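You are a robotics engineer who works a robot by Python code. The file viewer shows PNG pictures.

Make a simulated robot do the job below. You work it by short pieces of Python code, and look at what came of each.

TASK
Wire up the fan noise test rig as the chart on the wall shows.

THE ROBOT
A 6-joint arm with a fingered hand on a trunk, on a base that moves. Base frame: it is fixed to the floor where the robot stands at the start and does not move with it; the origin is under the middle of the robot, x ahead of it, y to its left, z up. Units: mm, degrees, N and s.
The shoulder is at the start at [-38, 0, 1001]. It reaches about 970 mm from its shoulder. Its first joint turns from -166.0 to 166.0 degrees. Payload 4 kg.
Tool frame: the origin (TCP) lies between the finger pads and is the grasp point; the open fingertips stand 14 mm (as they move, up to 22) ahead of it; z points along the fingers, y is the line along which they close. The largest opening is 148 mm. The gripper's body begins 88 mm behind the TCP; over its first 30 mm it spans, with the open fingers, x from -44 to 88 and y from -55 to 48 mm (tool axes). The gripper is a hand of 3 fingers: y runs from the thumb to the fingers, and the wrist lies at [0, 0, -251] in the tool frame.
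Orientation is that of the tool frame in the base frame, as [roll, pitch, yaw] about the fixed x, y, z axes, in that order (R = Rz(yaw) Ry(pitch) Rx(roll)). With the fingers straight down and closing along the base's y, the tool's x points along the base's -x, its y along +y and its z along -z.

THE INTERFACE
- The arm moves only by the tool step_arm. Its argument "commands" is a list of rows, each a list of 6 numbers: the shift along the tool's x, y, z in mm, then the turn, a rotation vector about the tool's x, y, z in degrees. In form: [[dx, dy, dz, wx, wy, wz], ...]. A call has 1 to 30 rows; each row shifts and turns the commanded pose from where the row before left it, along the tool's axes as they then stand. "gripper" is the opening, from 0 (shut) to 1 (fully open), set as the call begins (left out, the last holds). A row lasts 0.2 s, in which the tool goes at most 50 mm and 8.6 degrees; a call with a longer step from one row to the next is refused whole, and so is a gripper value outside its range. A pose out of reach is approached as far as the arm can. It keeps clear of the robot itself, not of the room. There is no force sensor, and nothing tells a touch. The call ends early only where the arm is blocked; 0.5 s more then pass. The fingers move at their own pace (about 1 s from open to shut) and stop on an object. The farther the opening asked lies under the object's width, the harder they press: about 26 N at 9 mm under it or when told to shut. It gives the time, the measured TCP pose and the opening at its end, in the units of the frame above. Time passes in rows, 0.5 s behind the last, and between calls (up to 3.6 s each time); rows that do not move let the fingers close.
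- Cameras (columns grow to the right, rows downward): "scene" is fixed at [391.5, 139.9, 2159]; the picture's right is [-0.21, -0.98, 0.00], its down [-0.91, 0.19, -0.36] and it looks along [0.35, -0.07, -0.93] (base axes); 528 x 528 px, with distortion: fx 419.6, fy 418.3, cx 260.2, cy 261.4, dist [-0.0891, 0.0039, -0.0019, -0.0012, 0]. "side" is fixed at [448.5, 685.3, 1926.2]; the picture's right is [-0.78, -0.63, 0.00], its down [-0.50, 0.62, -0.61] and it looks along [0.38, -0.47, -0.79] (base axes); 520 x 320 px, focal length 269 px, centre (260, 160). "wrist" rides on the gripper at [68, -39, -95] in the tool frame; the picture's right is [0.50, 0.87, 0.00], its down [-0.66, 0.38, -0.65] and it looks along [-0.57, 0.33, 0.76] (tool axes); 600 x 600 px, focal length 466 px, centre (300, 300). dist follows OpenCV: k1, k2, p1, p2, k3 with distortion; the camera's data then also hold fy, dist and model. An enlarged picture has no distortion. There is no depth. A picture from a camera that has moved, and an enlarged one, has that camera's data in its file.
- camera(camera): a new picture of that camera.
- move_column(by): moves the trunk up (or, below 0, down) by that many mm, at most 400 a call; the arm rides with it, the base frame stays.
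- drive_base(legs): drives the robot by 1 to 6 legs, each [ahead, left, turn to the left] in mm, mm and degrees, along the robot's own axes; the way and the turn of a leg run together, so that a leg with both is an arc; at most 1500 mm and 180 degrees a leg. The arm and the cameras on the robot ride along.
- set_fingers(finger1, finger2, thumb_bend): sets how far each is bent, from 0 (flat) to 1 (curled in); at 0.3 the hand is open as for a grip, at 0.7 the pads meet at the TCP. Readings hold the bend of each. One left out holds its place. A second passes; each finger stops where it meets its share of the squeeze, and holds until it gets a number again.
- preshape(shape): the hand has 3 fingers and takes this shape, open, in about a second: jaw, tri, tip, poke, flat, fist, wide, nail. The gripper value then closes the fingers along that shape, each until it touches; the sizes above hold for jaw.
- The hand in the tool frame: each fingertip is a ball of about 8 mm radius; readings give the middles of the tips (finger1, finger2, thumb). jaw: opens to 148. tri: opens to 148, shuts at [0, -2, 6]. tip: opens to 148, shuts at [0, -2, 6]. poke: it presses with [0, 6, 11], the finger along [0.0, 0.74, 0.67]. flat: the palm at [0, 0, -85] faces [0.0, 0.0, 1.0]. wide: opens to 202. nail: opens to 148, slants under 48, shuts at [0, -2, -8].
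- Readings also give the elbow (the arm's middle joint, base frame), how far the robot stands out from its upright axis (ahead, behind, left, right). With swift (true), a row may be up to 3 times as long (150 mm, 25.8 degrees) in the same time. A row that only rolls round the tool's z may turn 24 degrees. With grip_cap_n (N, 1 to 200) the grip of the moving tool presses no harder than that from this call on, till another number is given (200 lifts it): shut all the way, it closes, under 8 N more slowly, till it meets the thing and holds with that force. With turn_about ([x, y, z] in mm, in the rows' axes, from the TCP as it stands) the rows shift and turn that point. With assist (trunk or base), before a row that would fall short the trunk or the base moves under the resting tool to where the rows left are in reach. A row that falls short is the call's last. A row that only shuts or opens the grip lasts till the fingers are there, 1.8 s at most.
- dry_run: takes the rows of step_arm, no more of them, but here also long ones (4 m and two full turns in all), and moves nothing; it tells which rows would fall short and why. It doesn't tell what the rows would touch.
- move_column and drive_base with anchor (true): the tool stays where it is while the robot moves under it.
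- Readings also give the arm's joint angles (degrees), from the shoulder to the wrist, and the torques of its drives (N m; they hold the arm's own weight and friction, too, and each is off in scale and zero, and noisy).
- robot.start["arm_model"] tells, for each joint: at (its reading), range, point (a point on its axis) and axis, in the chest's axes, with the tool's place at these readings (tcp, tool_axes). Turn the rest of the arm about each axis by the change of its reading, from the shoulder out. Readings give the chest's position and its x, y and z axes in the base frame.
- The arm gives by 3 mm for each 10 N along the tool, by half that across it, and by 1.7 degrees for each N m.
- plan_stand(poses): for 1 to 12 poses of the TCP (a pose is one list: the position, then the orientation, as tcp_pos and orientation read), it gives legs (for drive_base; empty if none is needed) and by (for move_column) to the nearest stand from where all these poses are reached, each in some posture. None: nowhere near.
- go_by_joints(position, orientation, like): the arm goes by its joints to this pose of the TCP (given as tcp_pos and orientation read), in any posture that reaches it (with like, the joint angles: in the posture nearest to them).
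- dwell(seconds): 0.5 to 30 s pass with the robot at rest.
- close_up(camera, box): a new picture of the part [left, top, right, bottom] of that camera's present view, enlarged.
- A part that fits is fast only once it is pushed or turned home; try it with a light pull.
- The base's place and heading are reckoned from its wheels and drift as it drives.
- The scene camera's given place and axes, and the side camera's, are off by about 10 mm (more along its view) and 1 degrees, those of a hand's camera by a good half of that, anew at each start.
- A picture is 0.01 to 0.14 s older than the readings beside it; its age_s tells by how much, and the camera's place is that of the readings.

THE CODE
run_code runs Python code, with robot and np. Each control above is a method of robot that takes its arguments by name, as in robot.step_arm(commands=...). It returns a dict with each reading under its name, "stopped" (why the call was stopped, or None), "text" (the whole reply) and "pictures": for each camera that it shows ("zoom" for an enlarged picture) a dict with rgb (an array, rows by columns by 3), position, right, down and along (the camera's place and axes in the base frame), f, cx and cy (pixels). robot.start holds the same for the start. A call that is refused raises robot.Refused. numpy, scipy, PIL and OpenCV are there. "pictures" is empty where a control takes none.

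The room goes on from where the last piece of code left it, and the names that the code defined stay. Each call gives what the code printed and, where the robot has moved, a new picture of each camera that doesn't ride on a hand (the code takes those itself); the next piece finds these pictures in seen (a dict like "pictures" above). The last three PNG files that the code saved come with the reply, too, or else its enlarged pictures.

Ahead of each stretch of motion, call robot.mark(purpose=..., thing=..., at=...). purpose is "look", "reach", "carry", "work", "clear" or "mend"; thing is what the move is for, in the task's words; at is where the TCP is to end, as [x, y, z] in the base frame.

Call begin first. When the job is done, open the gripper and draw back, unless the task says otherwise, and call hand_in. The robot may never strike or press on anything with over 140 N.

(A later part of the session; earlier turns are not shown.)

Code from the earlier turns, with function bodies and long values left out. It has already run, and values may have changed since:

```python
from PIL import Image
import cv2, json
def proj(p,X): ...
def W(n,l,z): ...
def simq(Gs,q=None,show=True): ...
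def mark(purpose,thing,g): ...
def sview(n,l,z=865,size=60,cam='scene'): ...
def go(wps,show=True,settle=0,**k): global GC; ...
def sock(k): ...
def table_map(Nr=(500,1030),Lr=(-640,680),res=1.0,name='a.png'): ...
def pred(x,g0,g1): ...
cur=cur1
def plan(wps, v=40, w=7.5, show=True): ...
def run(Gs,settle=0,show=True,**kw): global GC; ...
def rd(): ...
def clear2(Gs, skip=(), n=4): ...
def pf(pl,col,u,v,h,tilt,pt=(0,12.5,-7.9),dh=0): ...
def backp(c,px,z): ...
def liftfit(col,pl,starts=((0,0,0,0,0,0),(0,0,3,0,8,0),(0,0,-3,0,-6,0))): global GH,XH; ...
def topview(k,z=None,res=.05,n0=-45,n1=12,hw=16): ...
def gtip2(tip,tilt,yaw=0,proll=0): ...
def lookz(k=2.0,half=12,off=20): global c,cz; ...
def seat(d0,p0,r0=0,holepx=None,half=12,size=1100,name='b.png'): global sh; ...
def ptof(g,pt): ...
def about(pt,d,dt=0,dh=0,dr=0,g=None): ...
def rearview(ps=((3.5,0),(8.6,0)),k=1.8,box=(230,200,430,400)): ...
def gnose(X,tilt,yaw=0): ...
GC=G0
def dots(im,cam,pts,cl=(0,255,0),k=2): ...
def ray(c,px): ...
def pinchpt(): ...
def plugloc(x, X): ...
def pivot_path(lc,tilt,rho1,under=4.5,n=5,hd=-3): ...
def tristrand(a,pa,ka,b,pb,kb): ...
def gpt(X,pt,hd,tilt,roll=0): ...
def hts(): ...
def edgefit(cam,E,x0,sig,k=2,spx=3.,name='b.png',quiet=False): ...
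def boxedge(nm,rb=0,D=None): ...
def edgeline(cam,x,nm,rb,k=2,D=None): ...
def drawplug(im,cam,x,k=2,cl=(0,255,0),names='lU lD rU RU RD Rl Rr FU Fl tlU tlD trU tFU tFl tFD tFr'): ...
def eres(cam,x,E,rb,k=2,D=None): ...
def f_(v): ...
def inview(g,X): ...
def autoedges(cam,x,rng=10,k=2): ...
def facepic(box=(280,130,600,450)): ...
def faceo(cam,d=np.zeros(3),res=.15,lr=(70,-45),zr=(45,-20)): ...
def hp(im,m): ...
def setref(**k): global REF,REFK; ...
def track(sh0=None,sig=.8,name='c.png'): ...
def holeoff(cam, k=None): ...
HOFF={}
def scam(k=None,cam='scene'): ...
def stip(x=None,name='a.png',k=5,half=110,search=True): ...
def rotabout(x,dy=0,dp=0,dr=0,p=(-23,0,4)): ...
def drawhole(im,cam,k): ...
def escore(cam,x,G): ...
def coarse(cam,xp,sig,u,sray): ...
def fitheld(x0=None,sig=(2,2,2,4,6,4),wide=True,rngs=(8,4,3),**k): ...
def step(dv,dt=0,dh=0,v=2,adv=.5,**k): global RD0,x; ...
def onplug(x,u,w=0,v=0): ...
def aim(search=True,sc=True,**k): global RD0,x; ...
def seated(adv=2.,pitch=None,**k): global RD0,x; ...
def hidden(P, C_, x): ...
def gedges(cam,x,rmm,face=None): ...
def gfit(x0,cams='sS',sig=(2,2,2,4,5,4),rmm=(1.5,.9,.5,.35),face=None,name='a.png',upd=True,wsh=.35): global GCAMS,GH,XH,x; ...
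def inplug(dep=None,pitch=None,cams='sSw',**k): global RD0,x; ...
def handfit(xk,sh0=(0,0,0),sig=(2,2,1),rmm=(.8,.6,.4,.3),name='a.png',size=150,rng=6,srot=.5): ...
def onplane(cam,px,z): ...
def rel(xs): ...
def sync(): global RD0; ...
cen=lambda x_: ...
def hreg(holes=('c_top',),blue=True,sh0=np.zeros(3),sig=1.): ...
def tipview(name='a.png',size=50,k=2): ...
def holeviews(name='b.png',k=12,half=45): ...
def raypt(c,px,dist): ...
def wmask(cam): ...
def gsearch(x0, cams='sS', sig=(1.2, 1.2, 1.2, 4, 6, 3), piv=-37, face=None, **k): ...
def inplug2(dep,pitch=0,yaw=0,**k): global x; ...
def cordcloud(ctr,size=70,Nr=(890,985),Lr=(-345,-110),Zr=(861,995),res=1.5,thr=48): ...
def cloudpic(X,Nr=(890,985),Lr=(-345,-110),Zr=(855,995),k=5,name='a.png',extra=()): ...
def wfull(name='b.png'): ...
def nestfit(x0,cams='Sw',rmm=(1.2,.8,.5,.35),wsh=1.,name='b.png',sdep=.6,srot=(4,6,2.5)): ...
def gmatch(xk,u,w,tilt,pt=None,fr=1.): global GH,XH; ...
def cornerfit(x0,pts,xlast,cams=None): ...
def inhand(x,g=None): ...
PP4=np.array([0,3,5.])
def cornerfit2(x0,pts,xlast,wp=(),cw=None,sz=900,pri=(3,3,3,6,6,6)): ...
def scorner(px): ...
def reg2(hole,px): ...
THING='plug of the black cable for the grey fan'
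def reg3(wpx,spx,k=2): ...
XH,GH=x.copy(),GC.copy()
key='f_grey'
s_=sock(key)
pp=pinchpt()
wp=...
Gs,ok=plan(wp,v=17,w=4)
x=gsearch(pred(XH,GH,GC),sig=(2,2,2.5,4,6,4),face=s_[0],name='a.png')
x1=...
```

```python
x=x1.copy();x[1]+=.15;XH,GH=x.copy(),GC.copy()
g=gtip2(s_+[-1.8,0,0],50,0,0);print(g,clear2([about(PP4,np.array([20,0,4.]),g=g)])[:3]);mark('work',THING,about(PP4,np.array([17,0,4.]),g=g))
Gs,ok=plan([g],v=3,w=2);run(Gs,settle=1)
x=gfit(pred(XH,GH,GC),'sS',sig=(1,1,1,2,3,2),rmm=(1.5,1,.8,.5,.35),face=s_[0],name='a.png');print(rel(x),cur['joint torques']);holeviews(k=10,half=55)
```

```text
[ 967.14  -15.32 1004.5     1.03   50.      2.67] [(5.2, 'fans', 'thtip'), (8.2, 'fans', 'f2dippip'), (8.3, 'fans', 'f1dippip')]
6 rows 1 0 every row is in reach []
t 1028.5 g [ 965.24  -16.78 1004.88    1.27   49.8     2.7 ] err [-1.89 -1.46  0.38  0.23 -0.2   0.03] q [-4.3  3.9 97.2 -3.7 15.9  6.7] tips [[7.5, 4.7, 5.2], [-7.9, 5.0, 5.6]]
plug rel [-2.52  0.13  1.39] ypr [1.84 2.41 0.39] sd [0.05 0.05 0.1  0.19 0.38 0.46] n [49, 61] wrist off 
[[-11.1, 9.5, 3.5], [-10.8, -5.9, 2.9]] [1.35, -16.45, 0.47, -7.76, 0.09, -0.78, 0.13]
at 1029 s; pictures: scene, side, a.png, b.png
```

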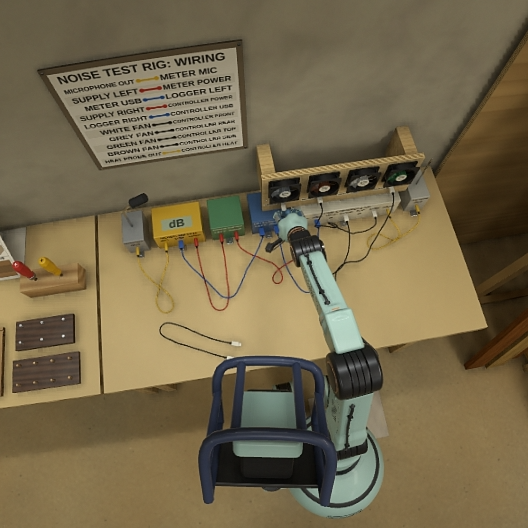

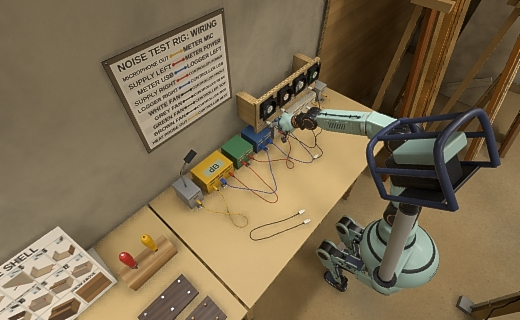

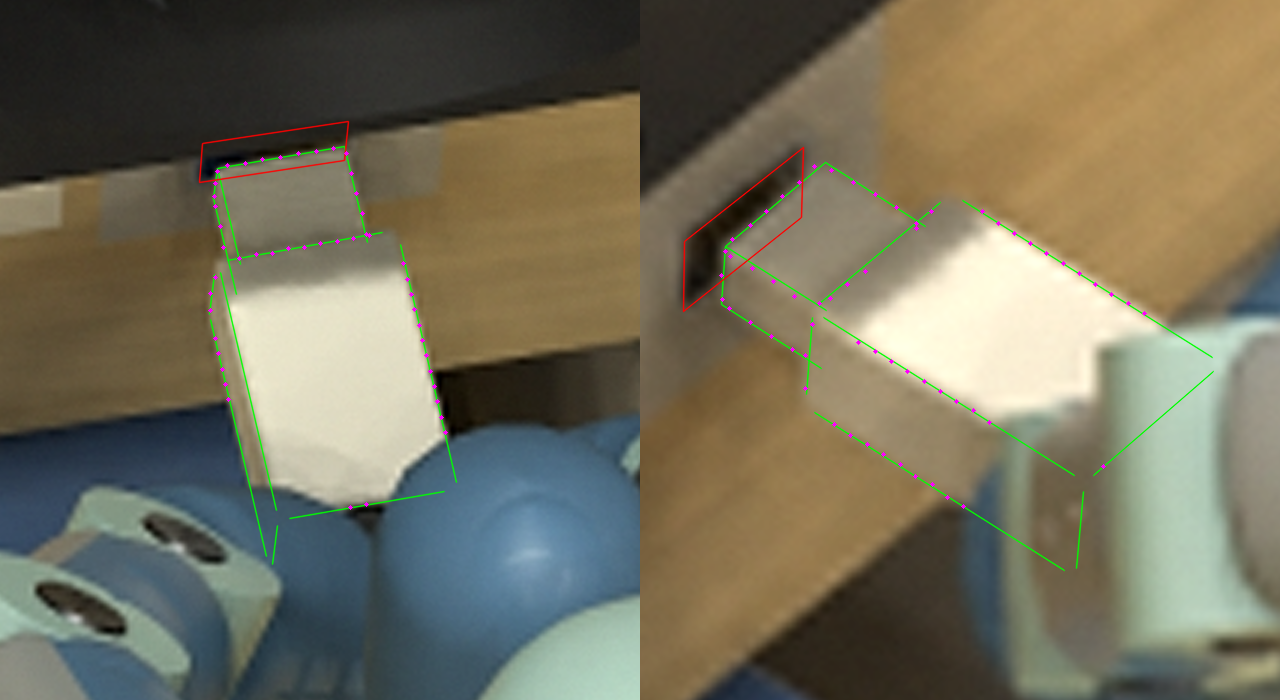

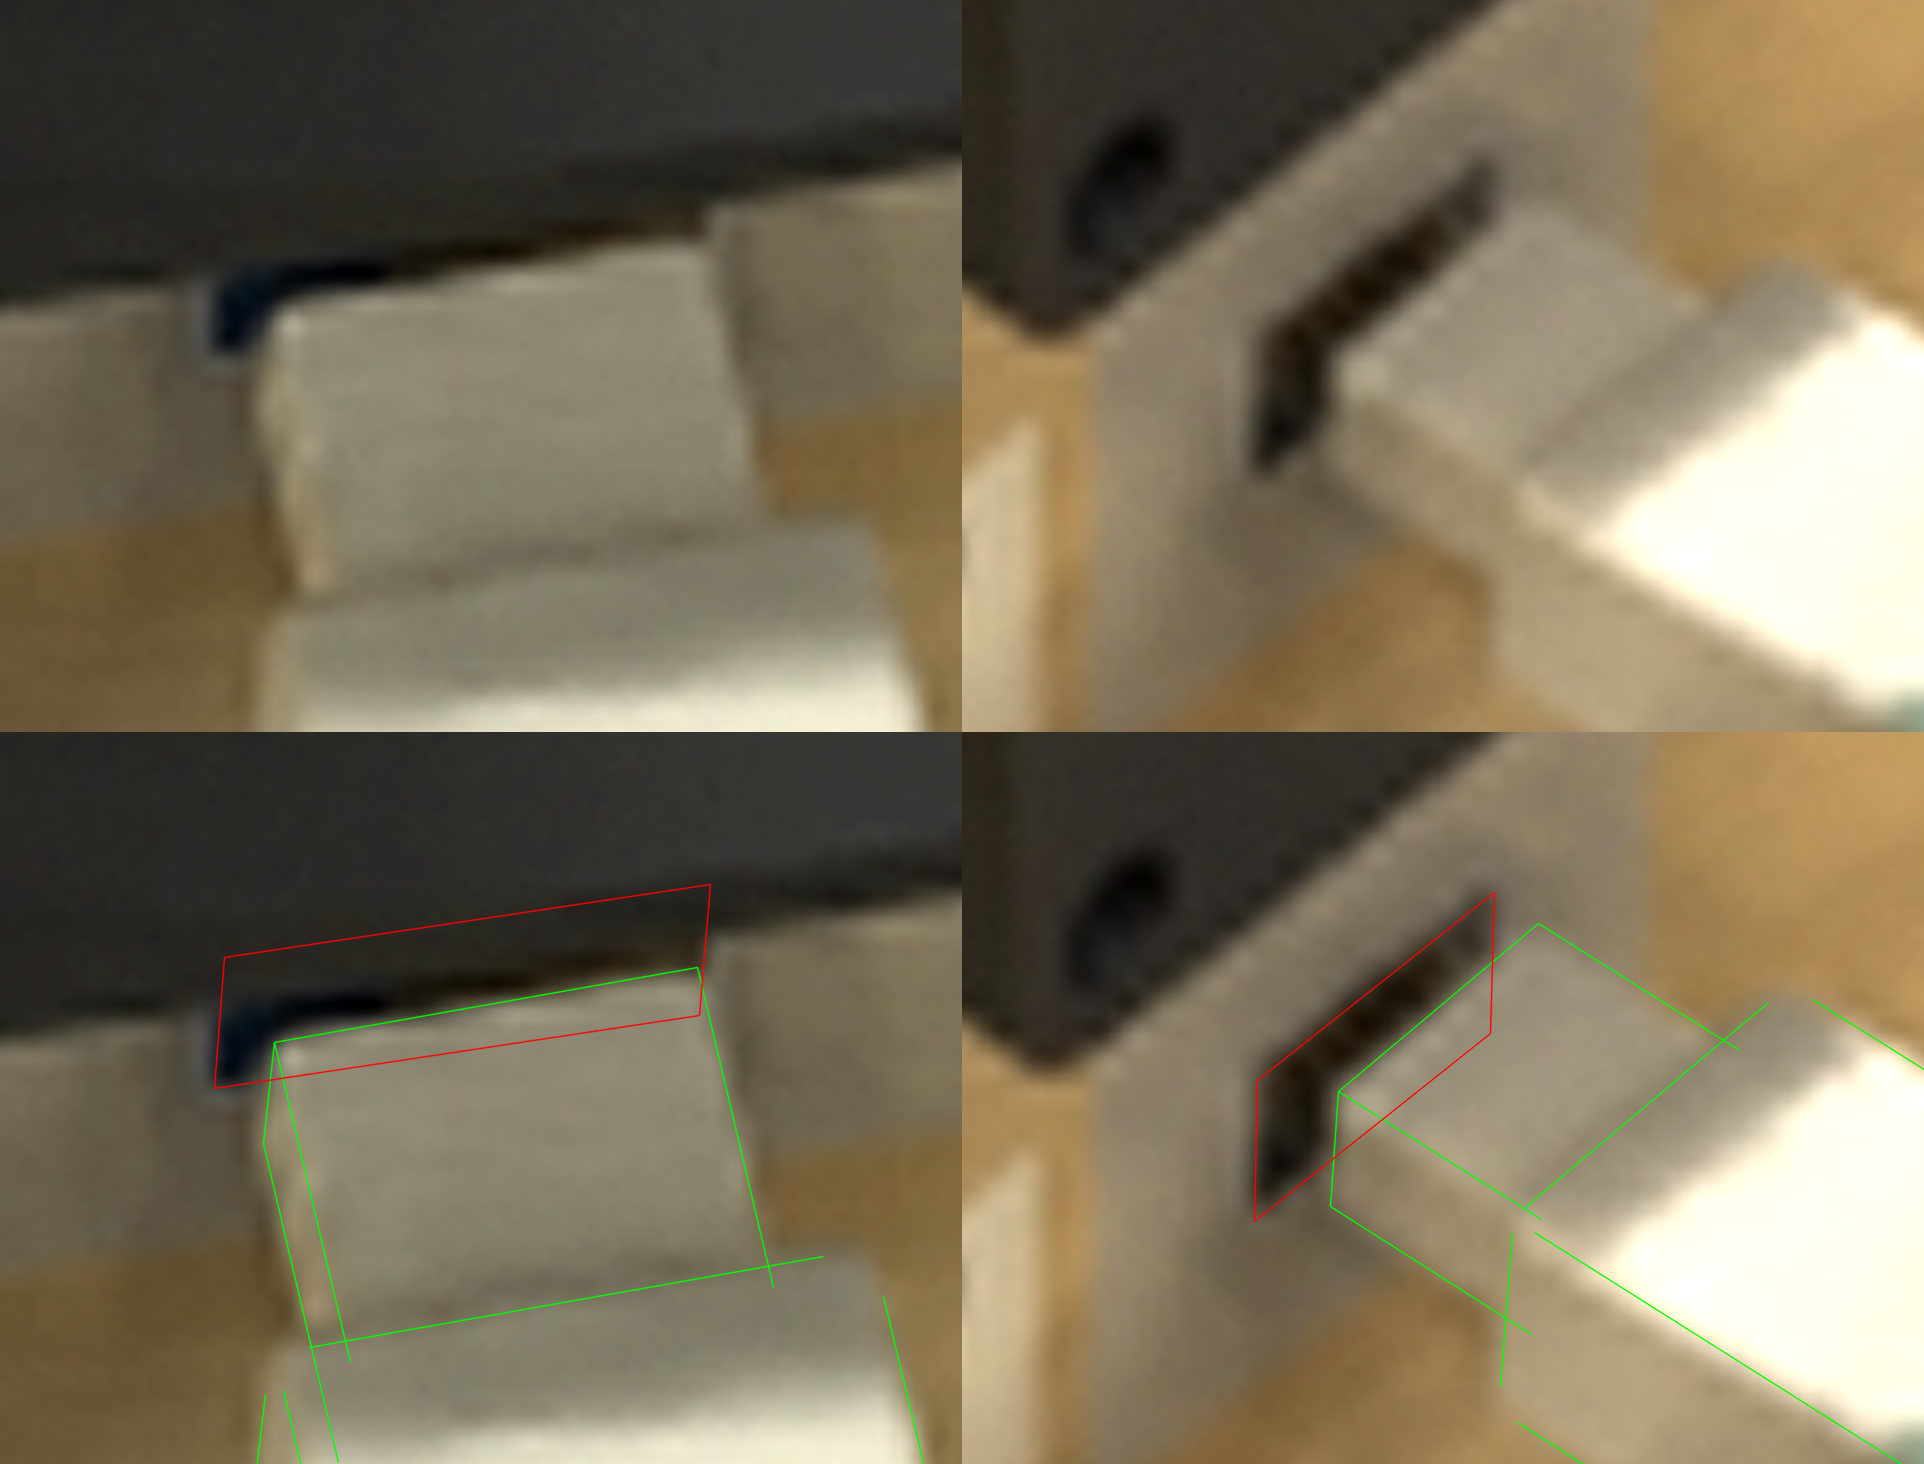

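```python
g=gtip2(s_+[-1.0,0,0],48.5,.5,.3)
go([g],cmd=True,v=1.5,w=1,settle=1)
x=gfit(pred(XH,GH,GC),'sS',sig=(1,1,1,2,3,2),rmm=(1.2,1,.8,.5,.35),face=s_[0],name='a.png');print(rel(x),cur['joint torques'])
```

```text
t 1029.4 g [ 967.45  -16.2  1005.21   -0.33   48.5     2.5 ] err [-1.55 -1.94  0.8   0.05 -0.   -0.05] q [-5.1  4.6 95.5 -9.4 18.5 13.3] tips [[7.5, 4.7, 5.2], [-7.9, 5.0, 5.6]]
plug rel [-0.83 -1.01  0.3 ] ypr [-0.2   0.12 -0.76] sd [0.06 0.08 0.14 0.27 0.48 0.68] n [32, 61] wrist off 
[[-11.4, 10.0, 2.8], [-11.0, -5.4, 1.9]] [0.95, -16.44, 0.61, -8.11, -0.05, -0.91, 0.12]
at 1029 s; pictures: scene, side, a.png
```

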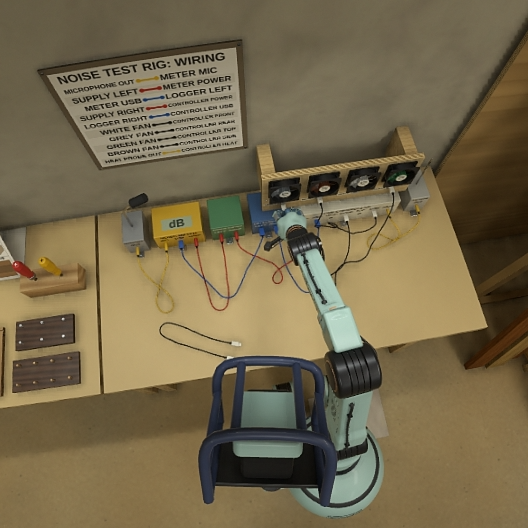

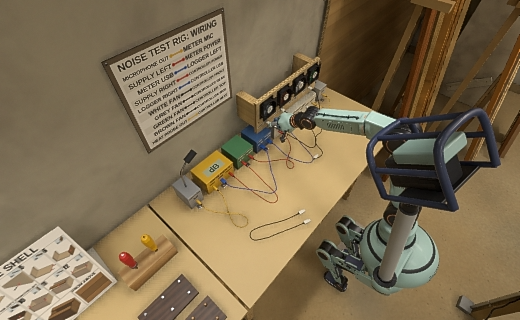

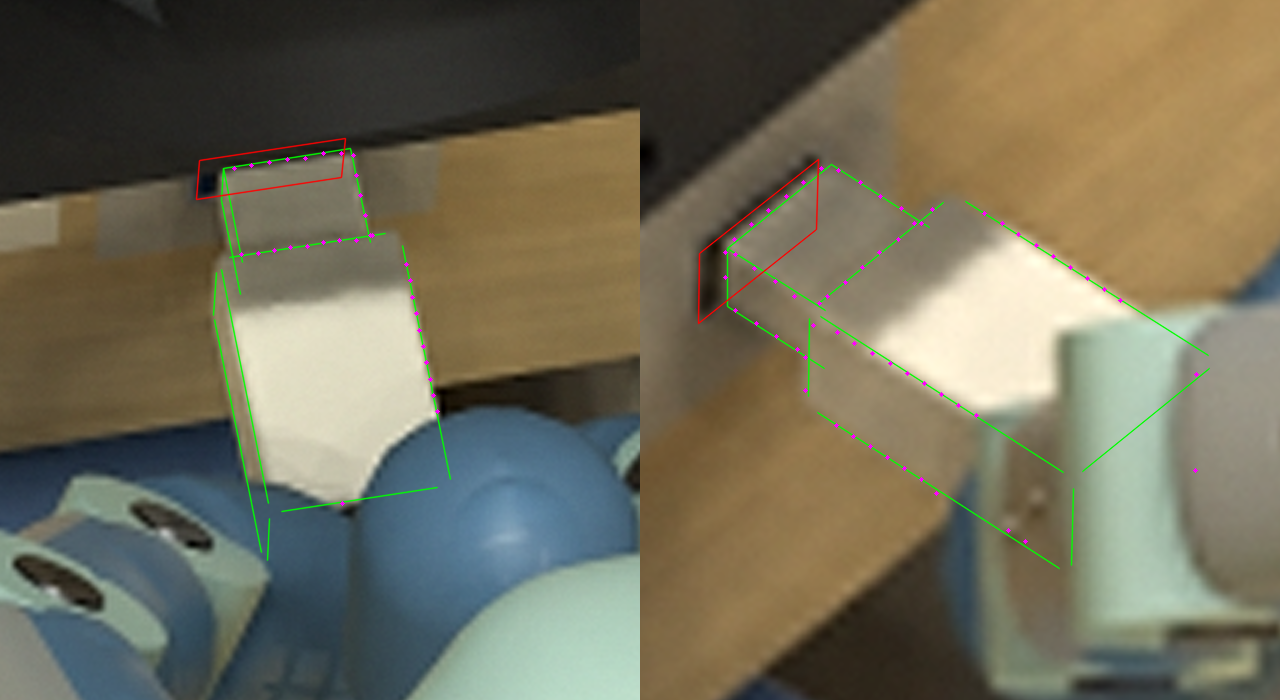

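```python
pp=pinchpt();run([about(pp,np.array([.2,.8,-.25]))],settle=1)
x=gfit(pred(XH,GH,GC),'sS',sig=(1,1,1,2,3,2),rmm=(1.2,1,.8,.5,.35),face=s_[0],name='b.png');e=x[:3]-s_
if abs(e[1]+.12)<.55 and abs(e[2])<.55:
    c0=np.array([0,-(e[1]+.12)*.7,-e[2]*.7])
    go([about(pp,c0+[.4,0,0]),about(pp,c0+[2.3,0,0]),about(pp,c0+[8.6,0,2.3])],cmd=True,v=1.8,w=1)
    x=gfit(np.r_[s_+[3,0,0],0,0,0],'sS',sig=(1.5,.4,.4,2,3,1),rmm=(1.3,1,.7,.5,.35),face=s_[0],name='a.png');print(rel(x),cur['joint torques'])
```

```text
t 1029.9 g [ 966.24  -16.07 1006.11   -0.33   48.5     2.5 ] err [-2.96 -2.61  1.95  0.05 -0.   -0.05] q [-5.3  4.6 95.5 -9.8 18.5 13.7] tips [[7.5, 4.7, 5.2], [-7.9, 5.0, 5.6]]
plug rel [-0.76 -0.97  0.37] ypr [-2.01  0.26 -1.2 ] sd [0.06 0.08 0.14 0.26 0.47 0.69] n [30, 58] wrist off
at 1030 s; pictures: scene, side, b.png
```

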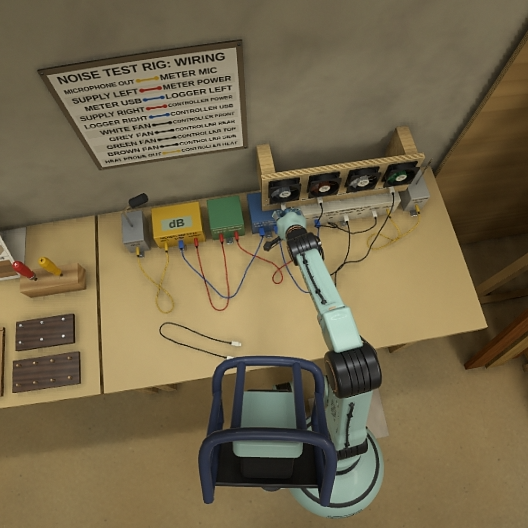

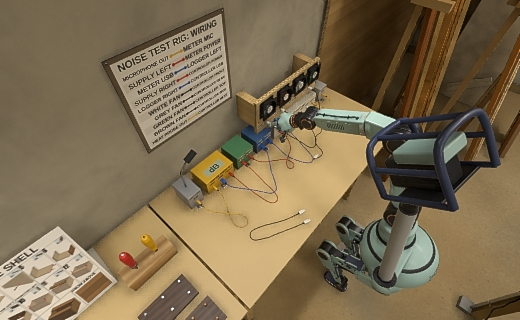

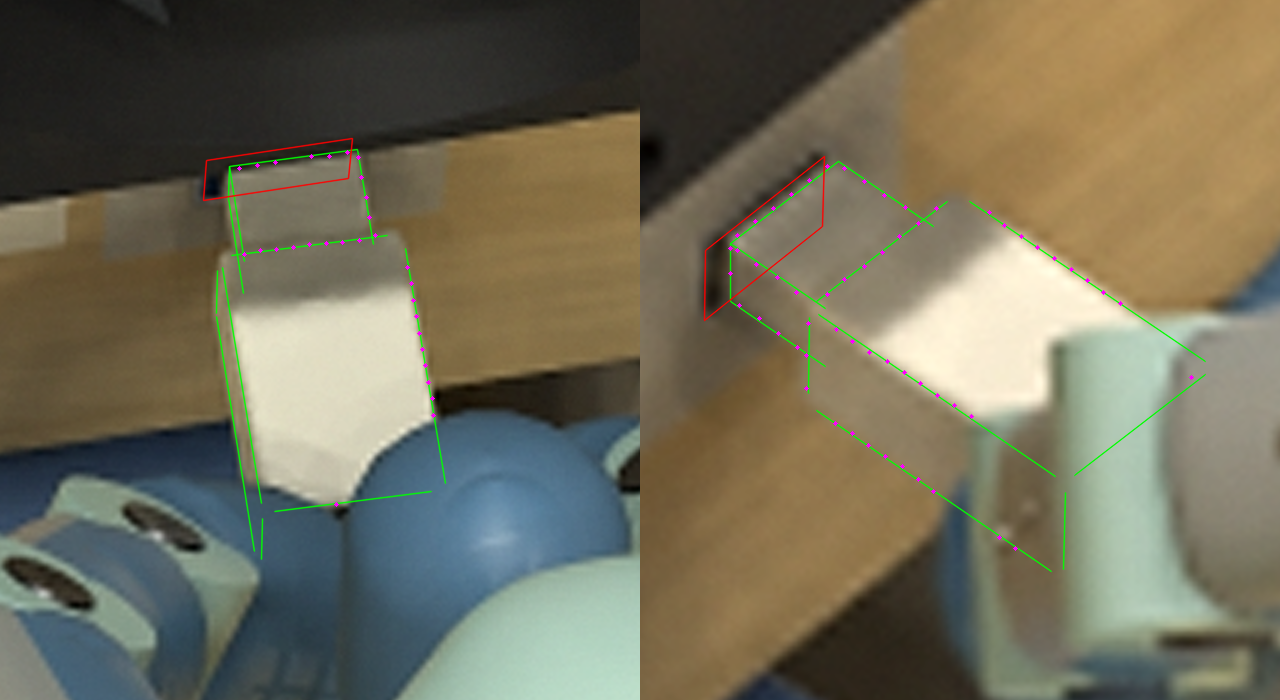

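```python
import inspect
holeviews()
wfull()
```

```text
at 1030 s; pictures: b.png
```

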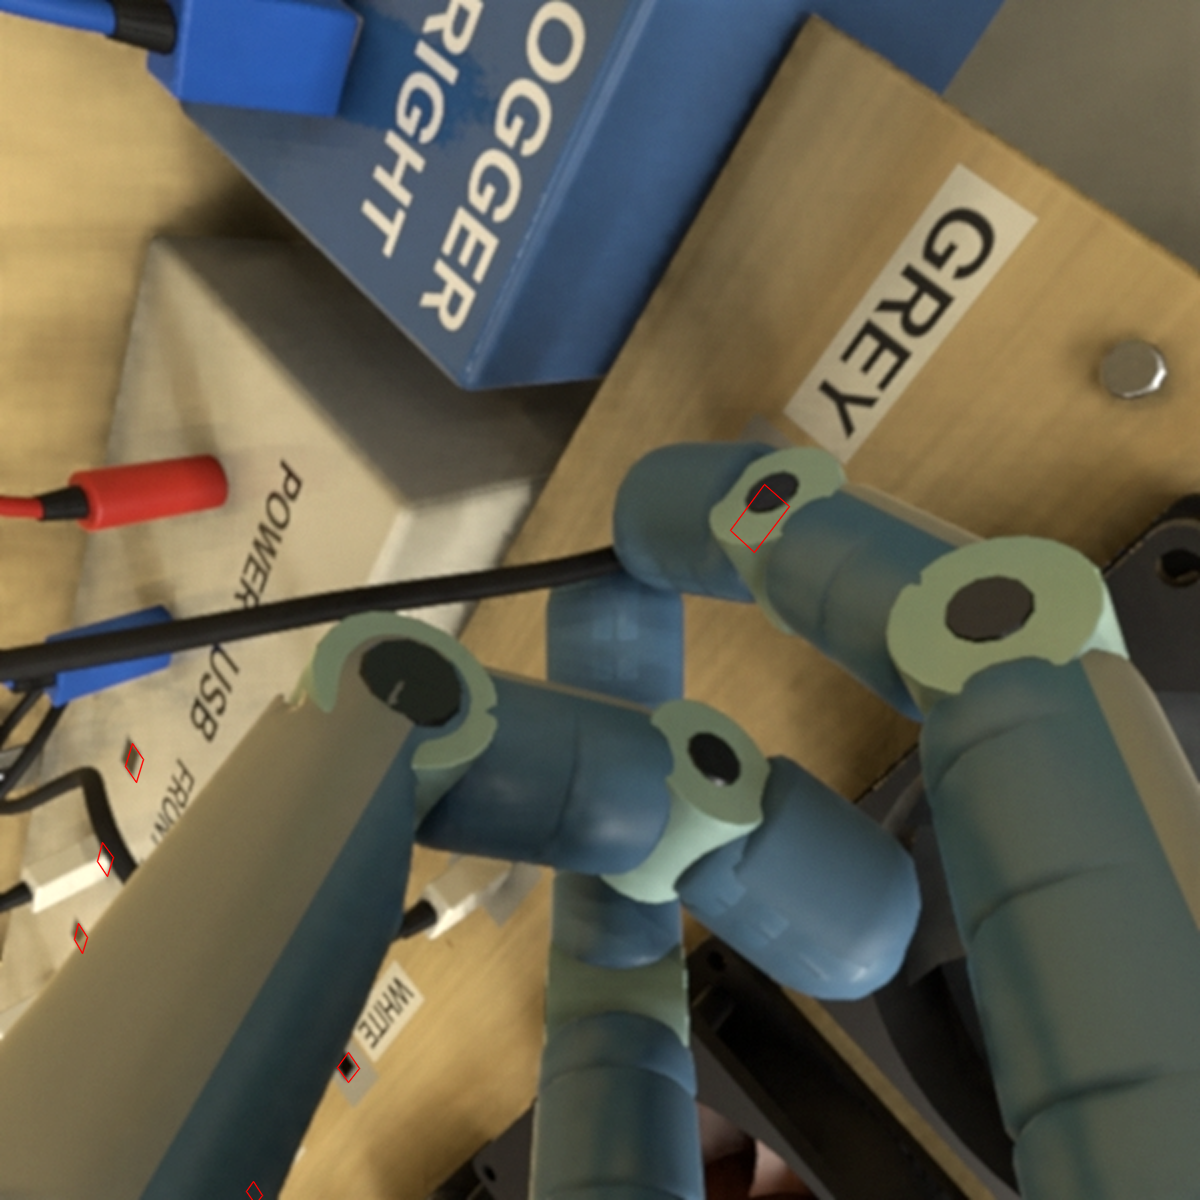

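```python
go([GC+[-1.8,0,0,0,0,0]],cmd=True,settle=1)
x=gfit(pred(XH,GH,GC)+[1,.5,0,1,0,0],'sS',sig=(1,.7,.5,2,3,1.5),rmm=(1,.8,.5,.35))
print(inhand(x));holeviews(k=10,half=55)
```

```text
t 1030.4 g [ 965.7   -15.29 1005.91   -0.33   48.5     2.5 ] err [-1.7  -1.84  1.75  0.05 -0.   -0.05] q [ -5.3   4.3  95.9 -10.1  18.4  14. ] tips [[7.5, 4.7, 5.2], [-7.9, 5.0, 5.6]]
plug rel [-2.18  0.27 -0.69] ypr [-0.32 -0.89 -1.03] sd [0.06 0.08 0.13 0.26 0.42 0.64] n [31, 57] wrist off 
[-13.    2.    1.3   0.   -4.4  -3.6]
at 1030 s; pictures: scene, side, a.png, b.png
```

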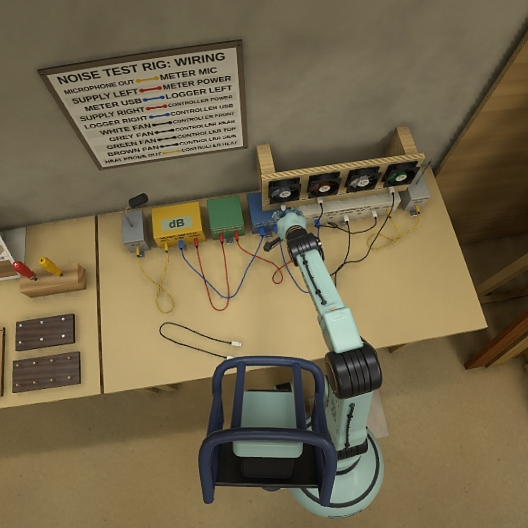

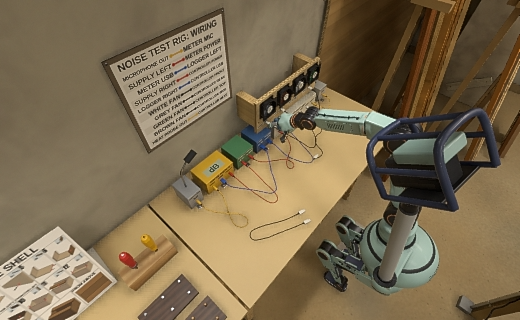

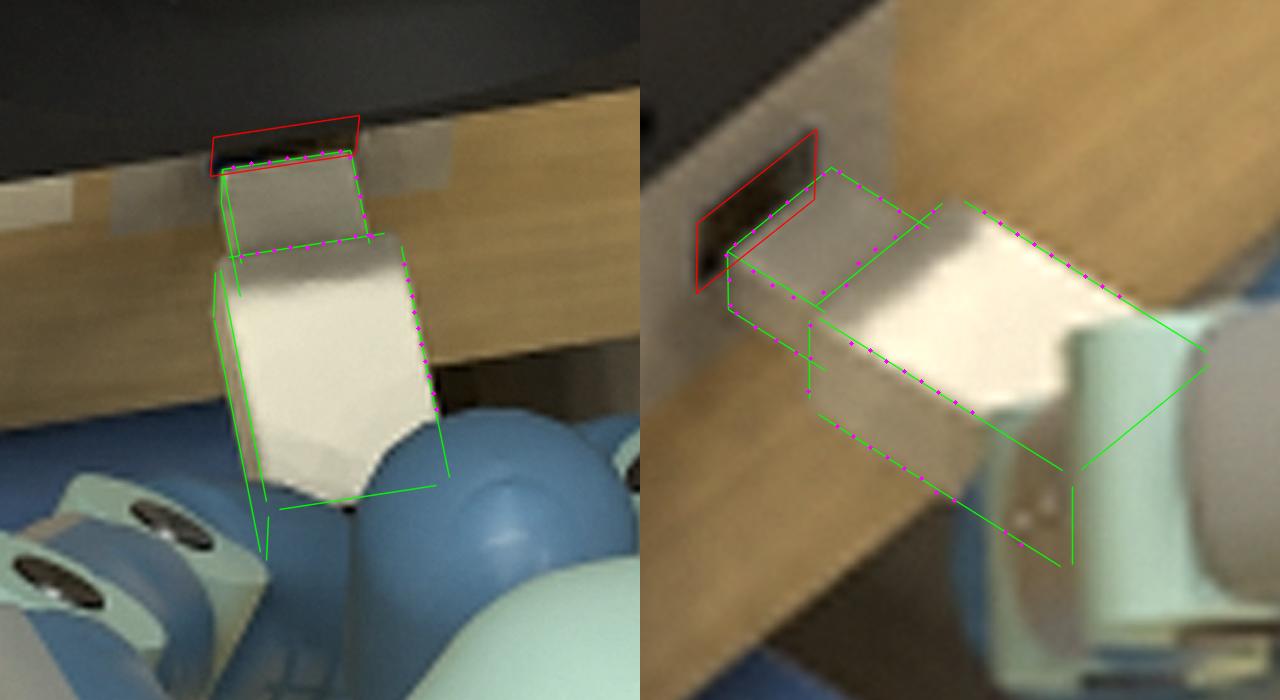

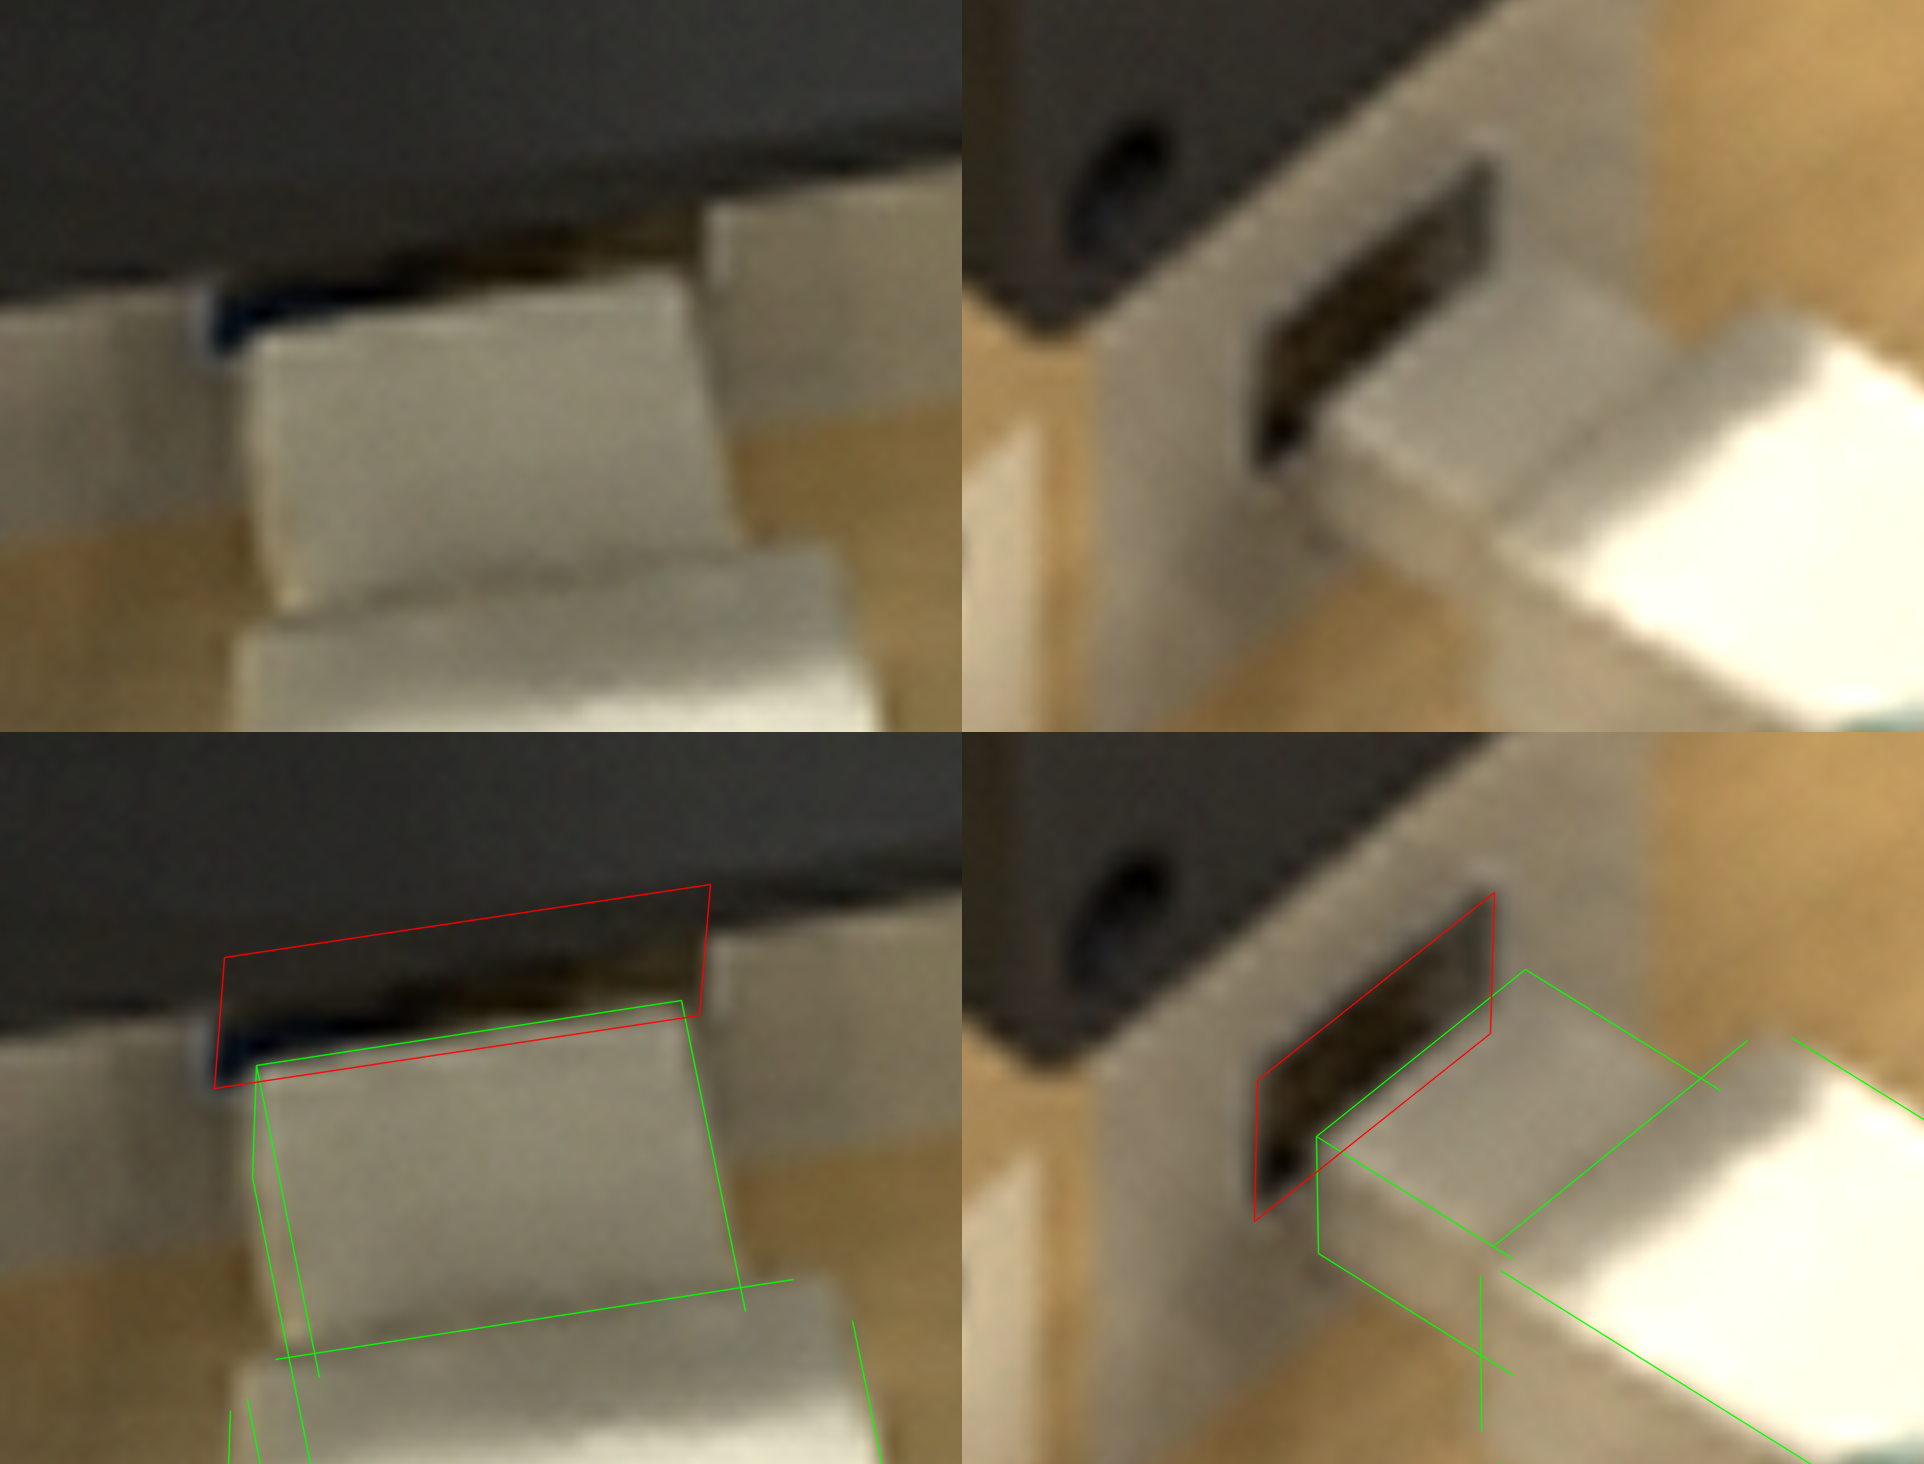

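```python
Js=[]
for c_ in GCAMS:
    p0=proj(c_,W(*s_));Js.append(np.array([proj(c_,W(*(s_+d)))-p0 for d in np.eye(3)]).T)
J=np.vstack(Js);print(J.round(2))
u,s,vt=np.linalg.svd(J);print(s,vt[-1])
d=np.array([-.76,-.97,.37]);o=np.linalg.lstsq(J[:,1:],J@d,rcond=None)[0];print(o,(J[:,1:]@o-J@d).round(2))
for i in range(3):
    y=gfit(x,'sS',sig=(1,.7,.7,2,3,1.5),rmm=(.8,.5,.35),upd=False)
c_=sview(*s_,14,'side');k=16
big=cv2.resize(c_['rgb'],None,fx=k,fy=k,interpolation=cv2.INTER_CUBIC).astype(float);big=np.clip((big-20)*1.9,0,255).astype(np.uint8)
cx,cy=(proj(c_,W(*(s_+[-3,0,0])))*k).astype(int);Image.fromarray(big[max(0,cy-450):cy+450,max(0,cx-600):cx+600]).save('c.png')
```

```text
[[-0.81 -4.41  0.18]
 [-3.91  0.66 -2.19]
 [-2.44 -2.15  0.05]
 [-1.54  1.71 -2.35]]
[5.58 5.43 1.21] [ 0.48 -0.27 -0.84]
[-1.32 -0.72] [ 0.75 -0.82 -1.16  0.79]
plug rel [-2.25  0.32 -0.54] ypr [ 0.15  0.38 -1.36] sd [0.06 0.08 0.13 0.25 0.41 0.64] n [32, 60] wrist off 
plug rel [-2.26  0.32 -0.55] ypr [ 0.2   0.53 -1.65] sd [0.06 0.08 0.13 0.24 0.42 0.64] n [32, 58] wrist off 
plug rel [-2.23  0.29 -0.6 ] ypr [ 0.16  0.44 -1.98] sd [0.06 0.08 0.13 0.25 0.42 0.63] n [32, 59] wrist off
at 1030 s; pictures: a.png, c.png
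```

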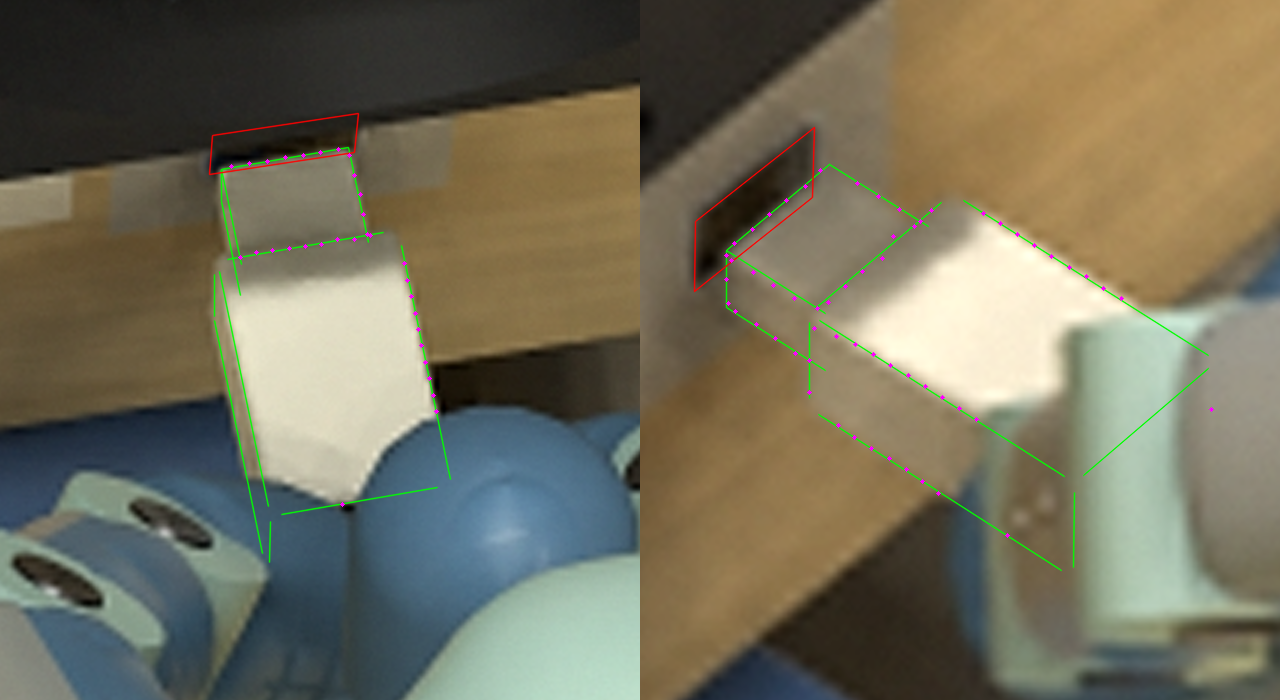

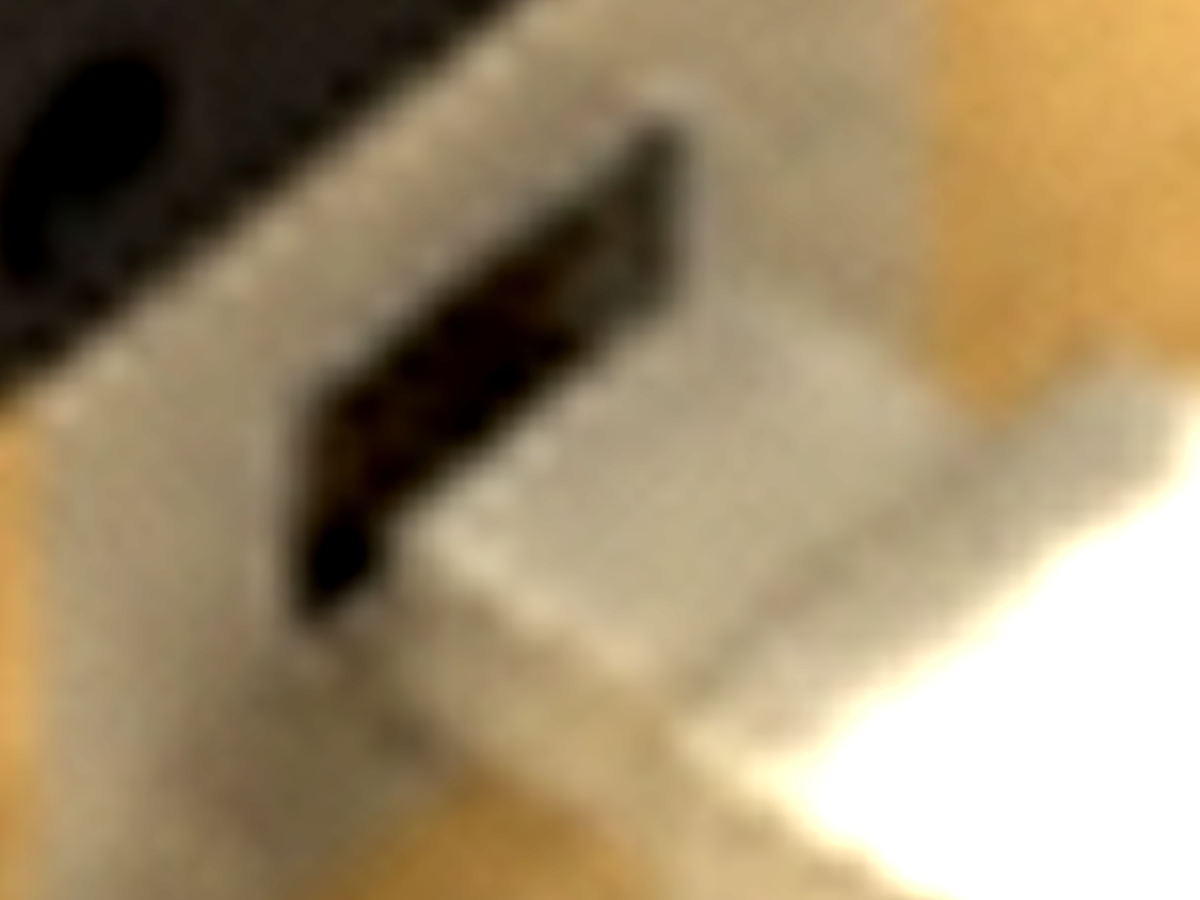

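```python
g1=GC+[.9,-.3,.8,0,0,0];run(np.array([g1,g1+[1,0,0,0,0,0],g1+[2.3,0,0,0,0,0]]),settle=1)
x=gfit(np.r_[s_+[.8,0,0],0,0,-1],'sS',sig=(1,.5,.5,2,3,1.5),rmm=(1,.8,.5,.35),face=s_[0])
print(inhand(x));holeviews(k=10,half=55)
```

```text
t 1031.9 g [ 969.89  -14.95 1005.81   -0.23   48.5     2.4 ] err [-0.71 -1.19  0.85  0.15  0.   -0.15] q [-5.2  4.8 95.2 -9.6 18.6 13.5] tips [[8.4, 3.3, 6.1], [-7.8, 4.8, 5.1]]
plug rel [0.16 0.29 0.42] ypr [ 0.3   0.78 -2.12] sd [0.07 0.12 0.19 0.37 0.7  0.72] n [22, 51] wrist off 
[-12.1   2.1   2.2   0.7  -2.8  -4.6]
at 1032 s; pictures: scene, side, a.png, b.png
```

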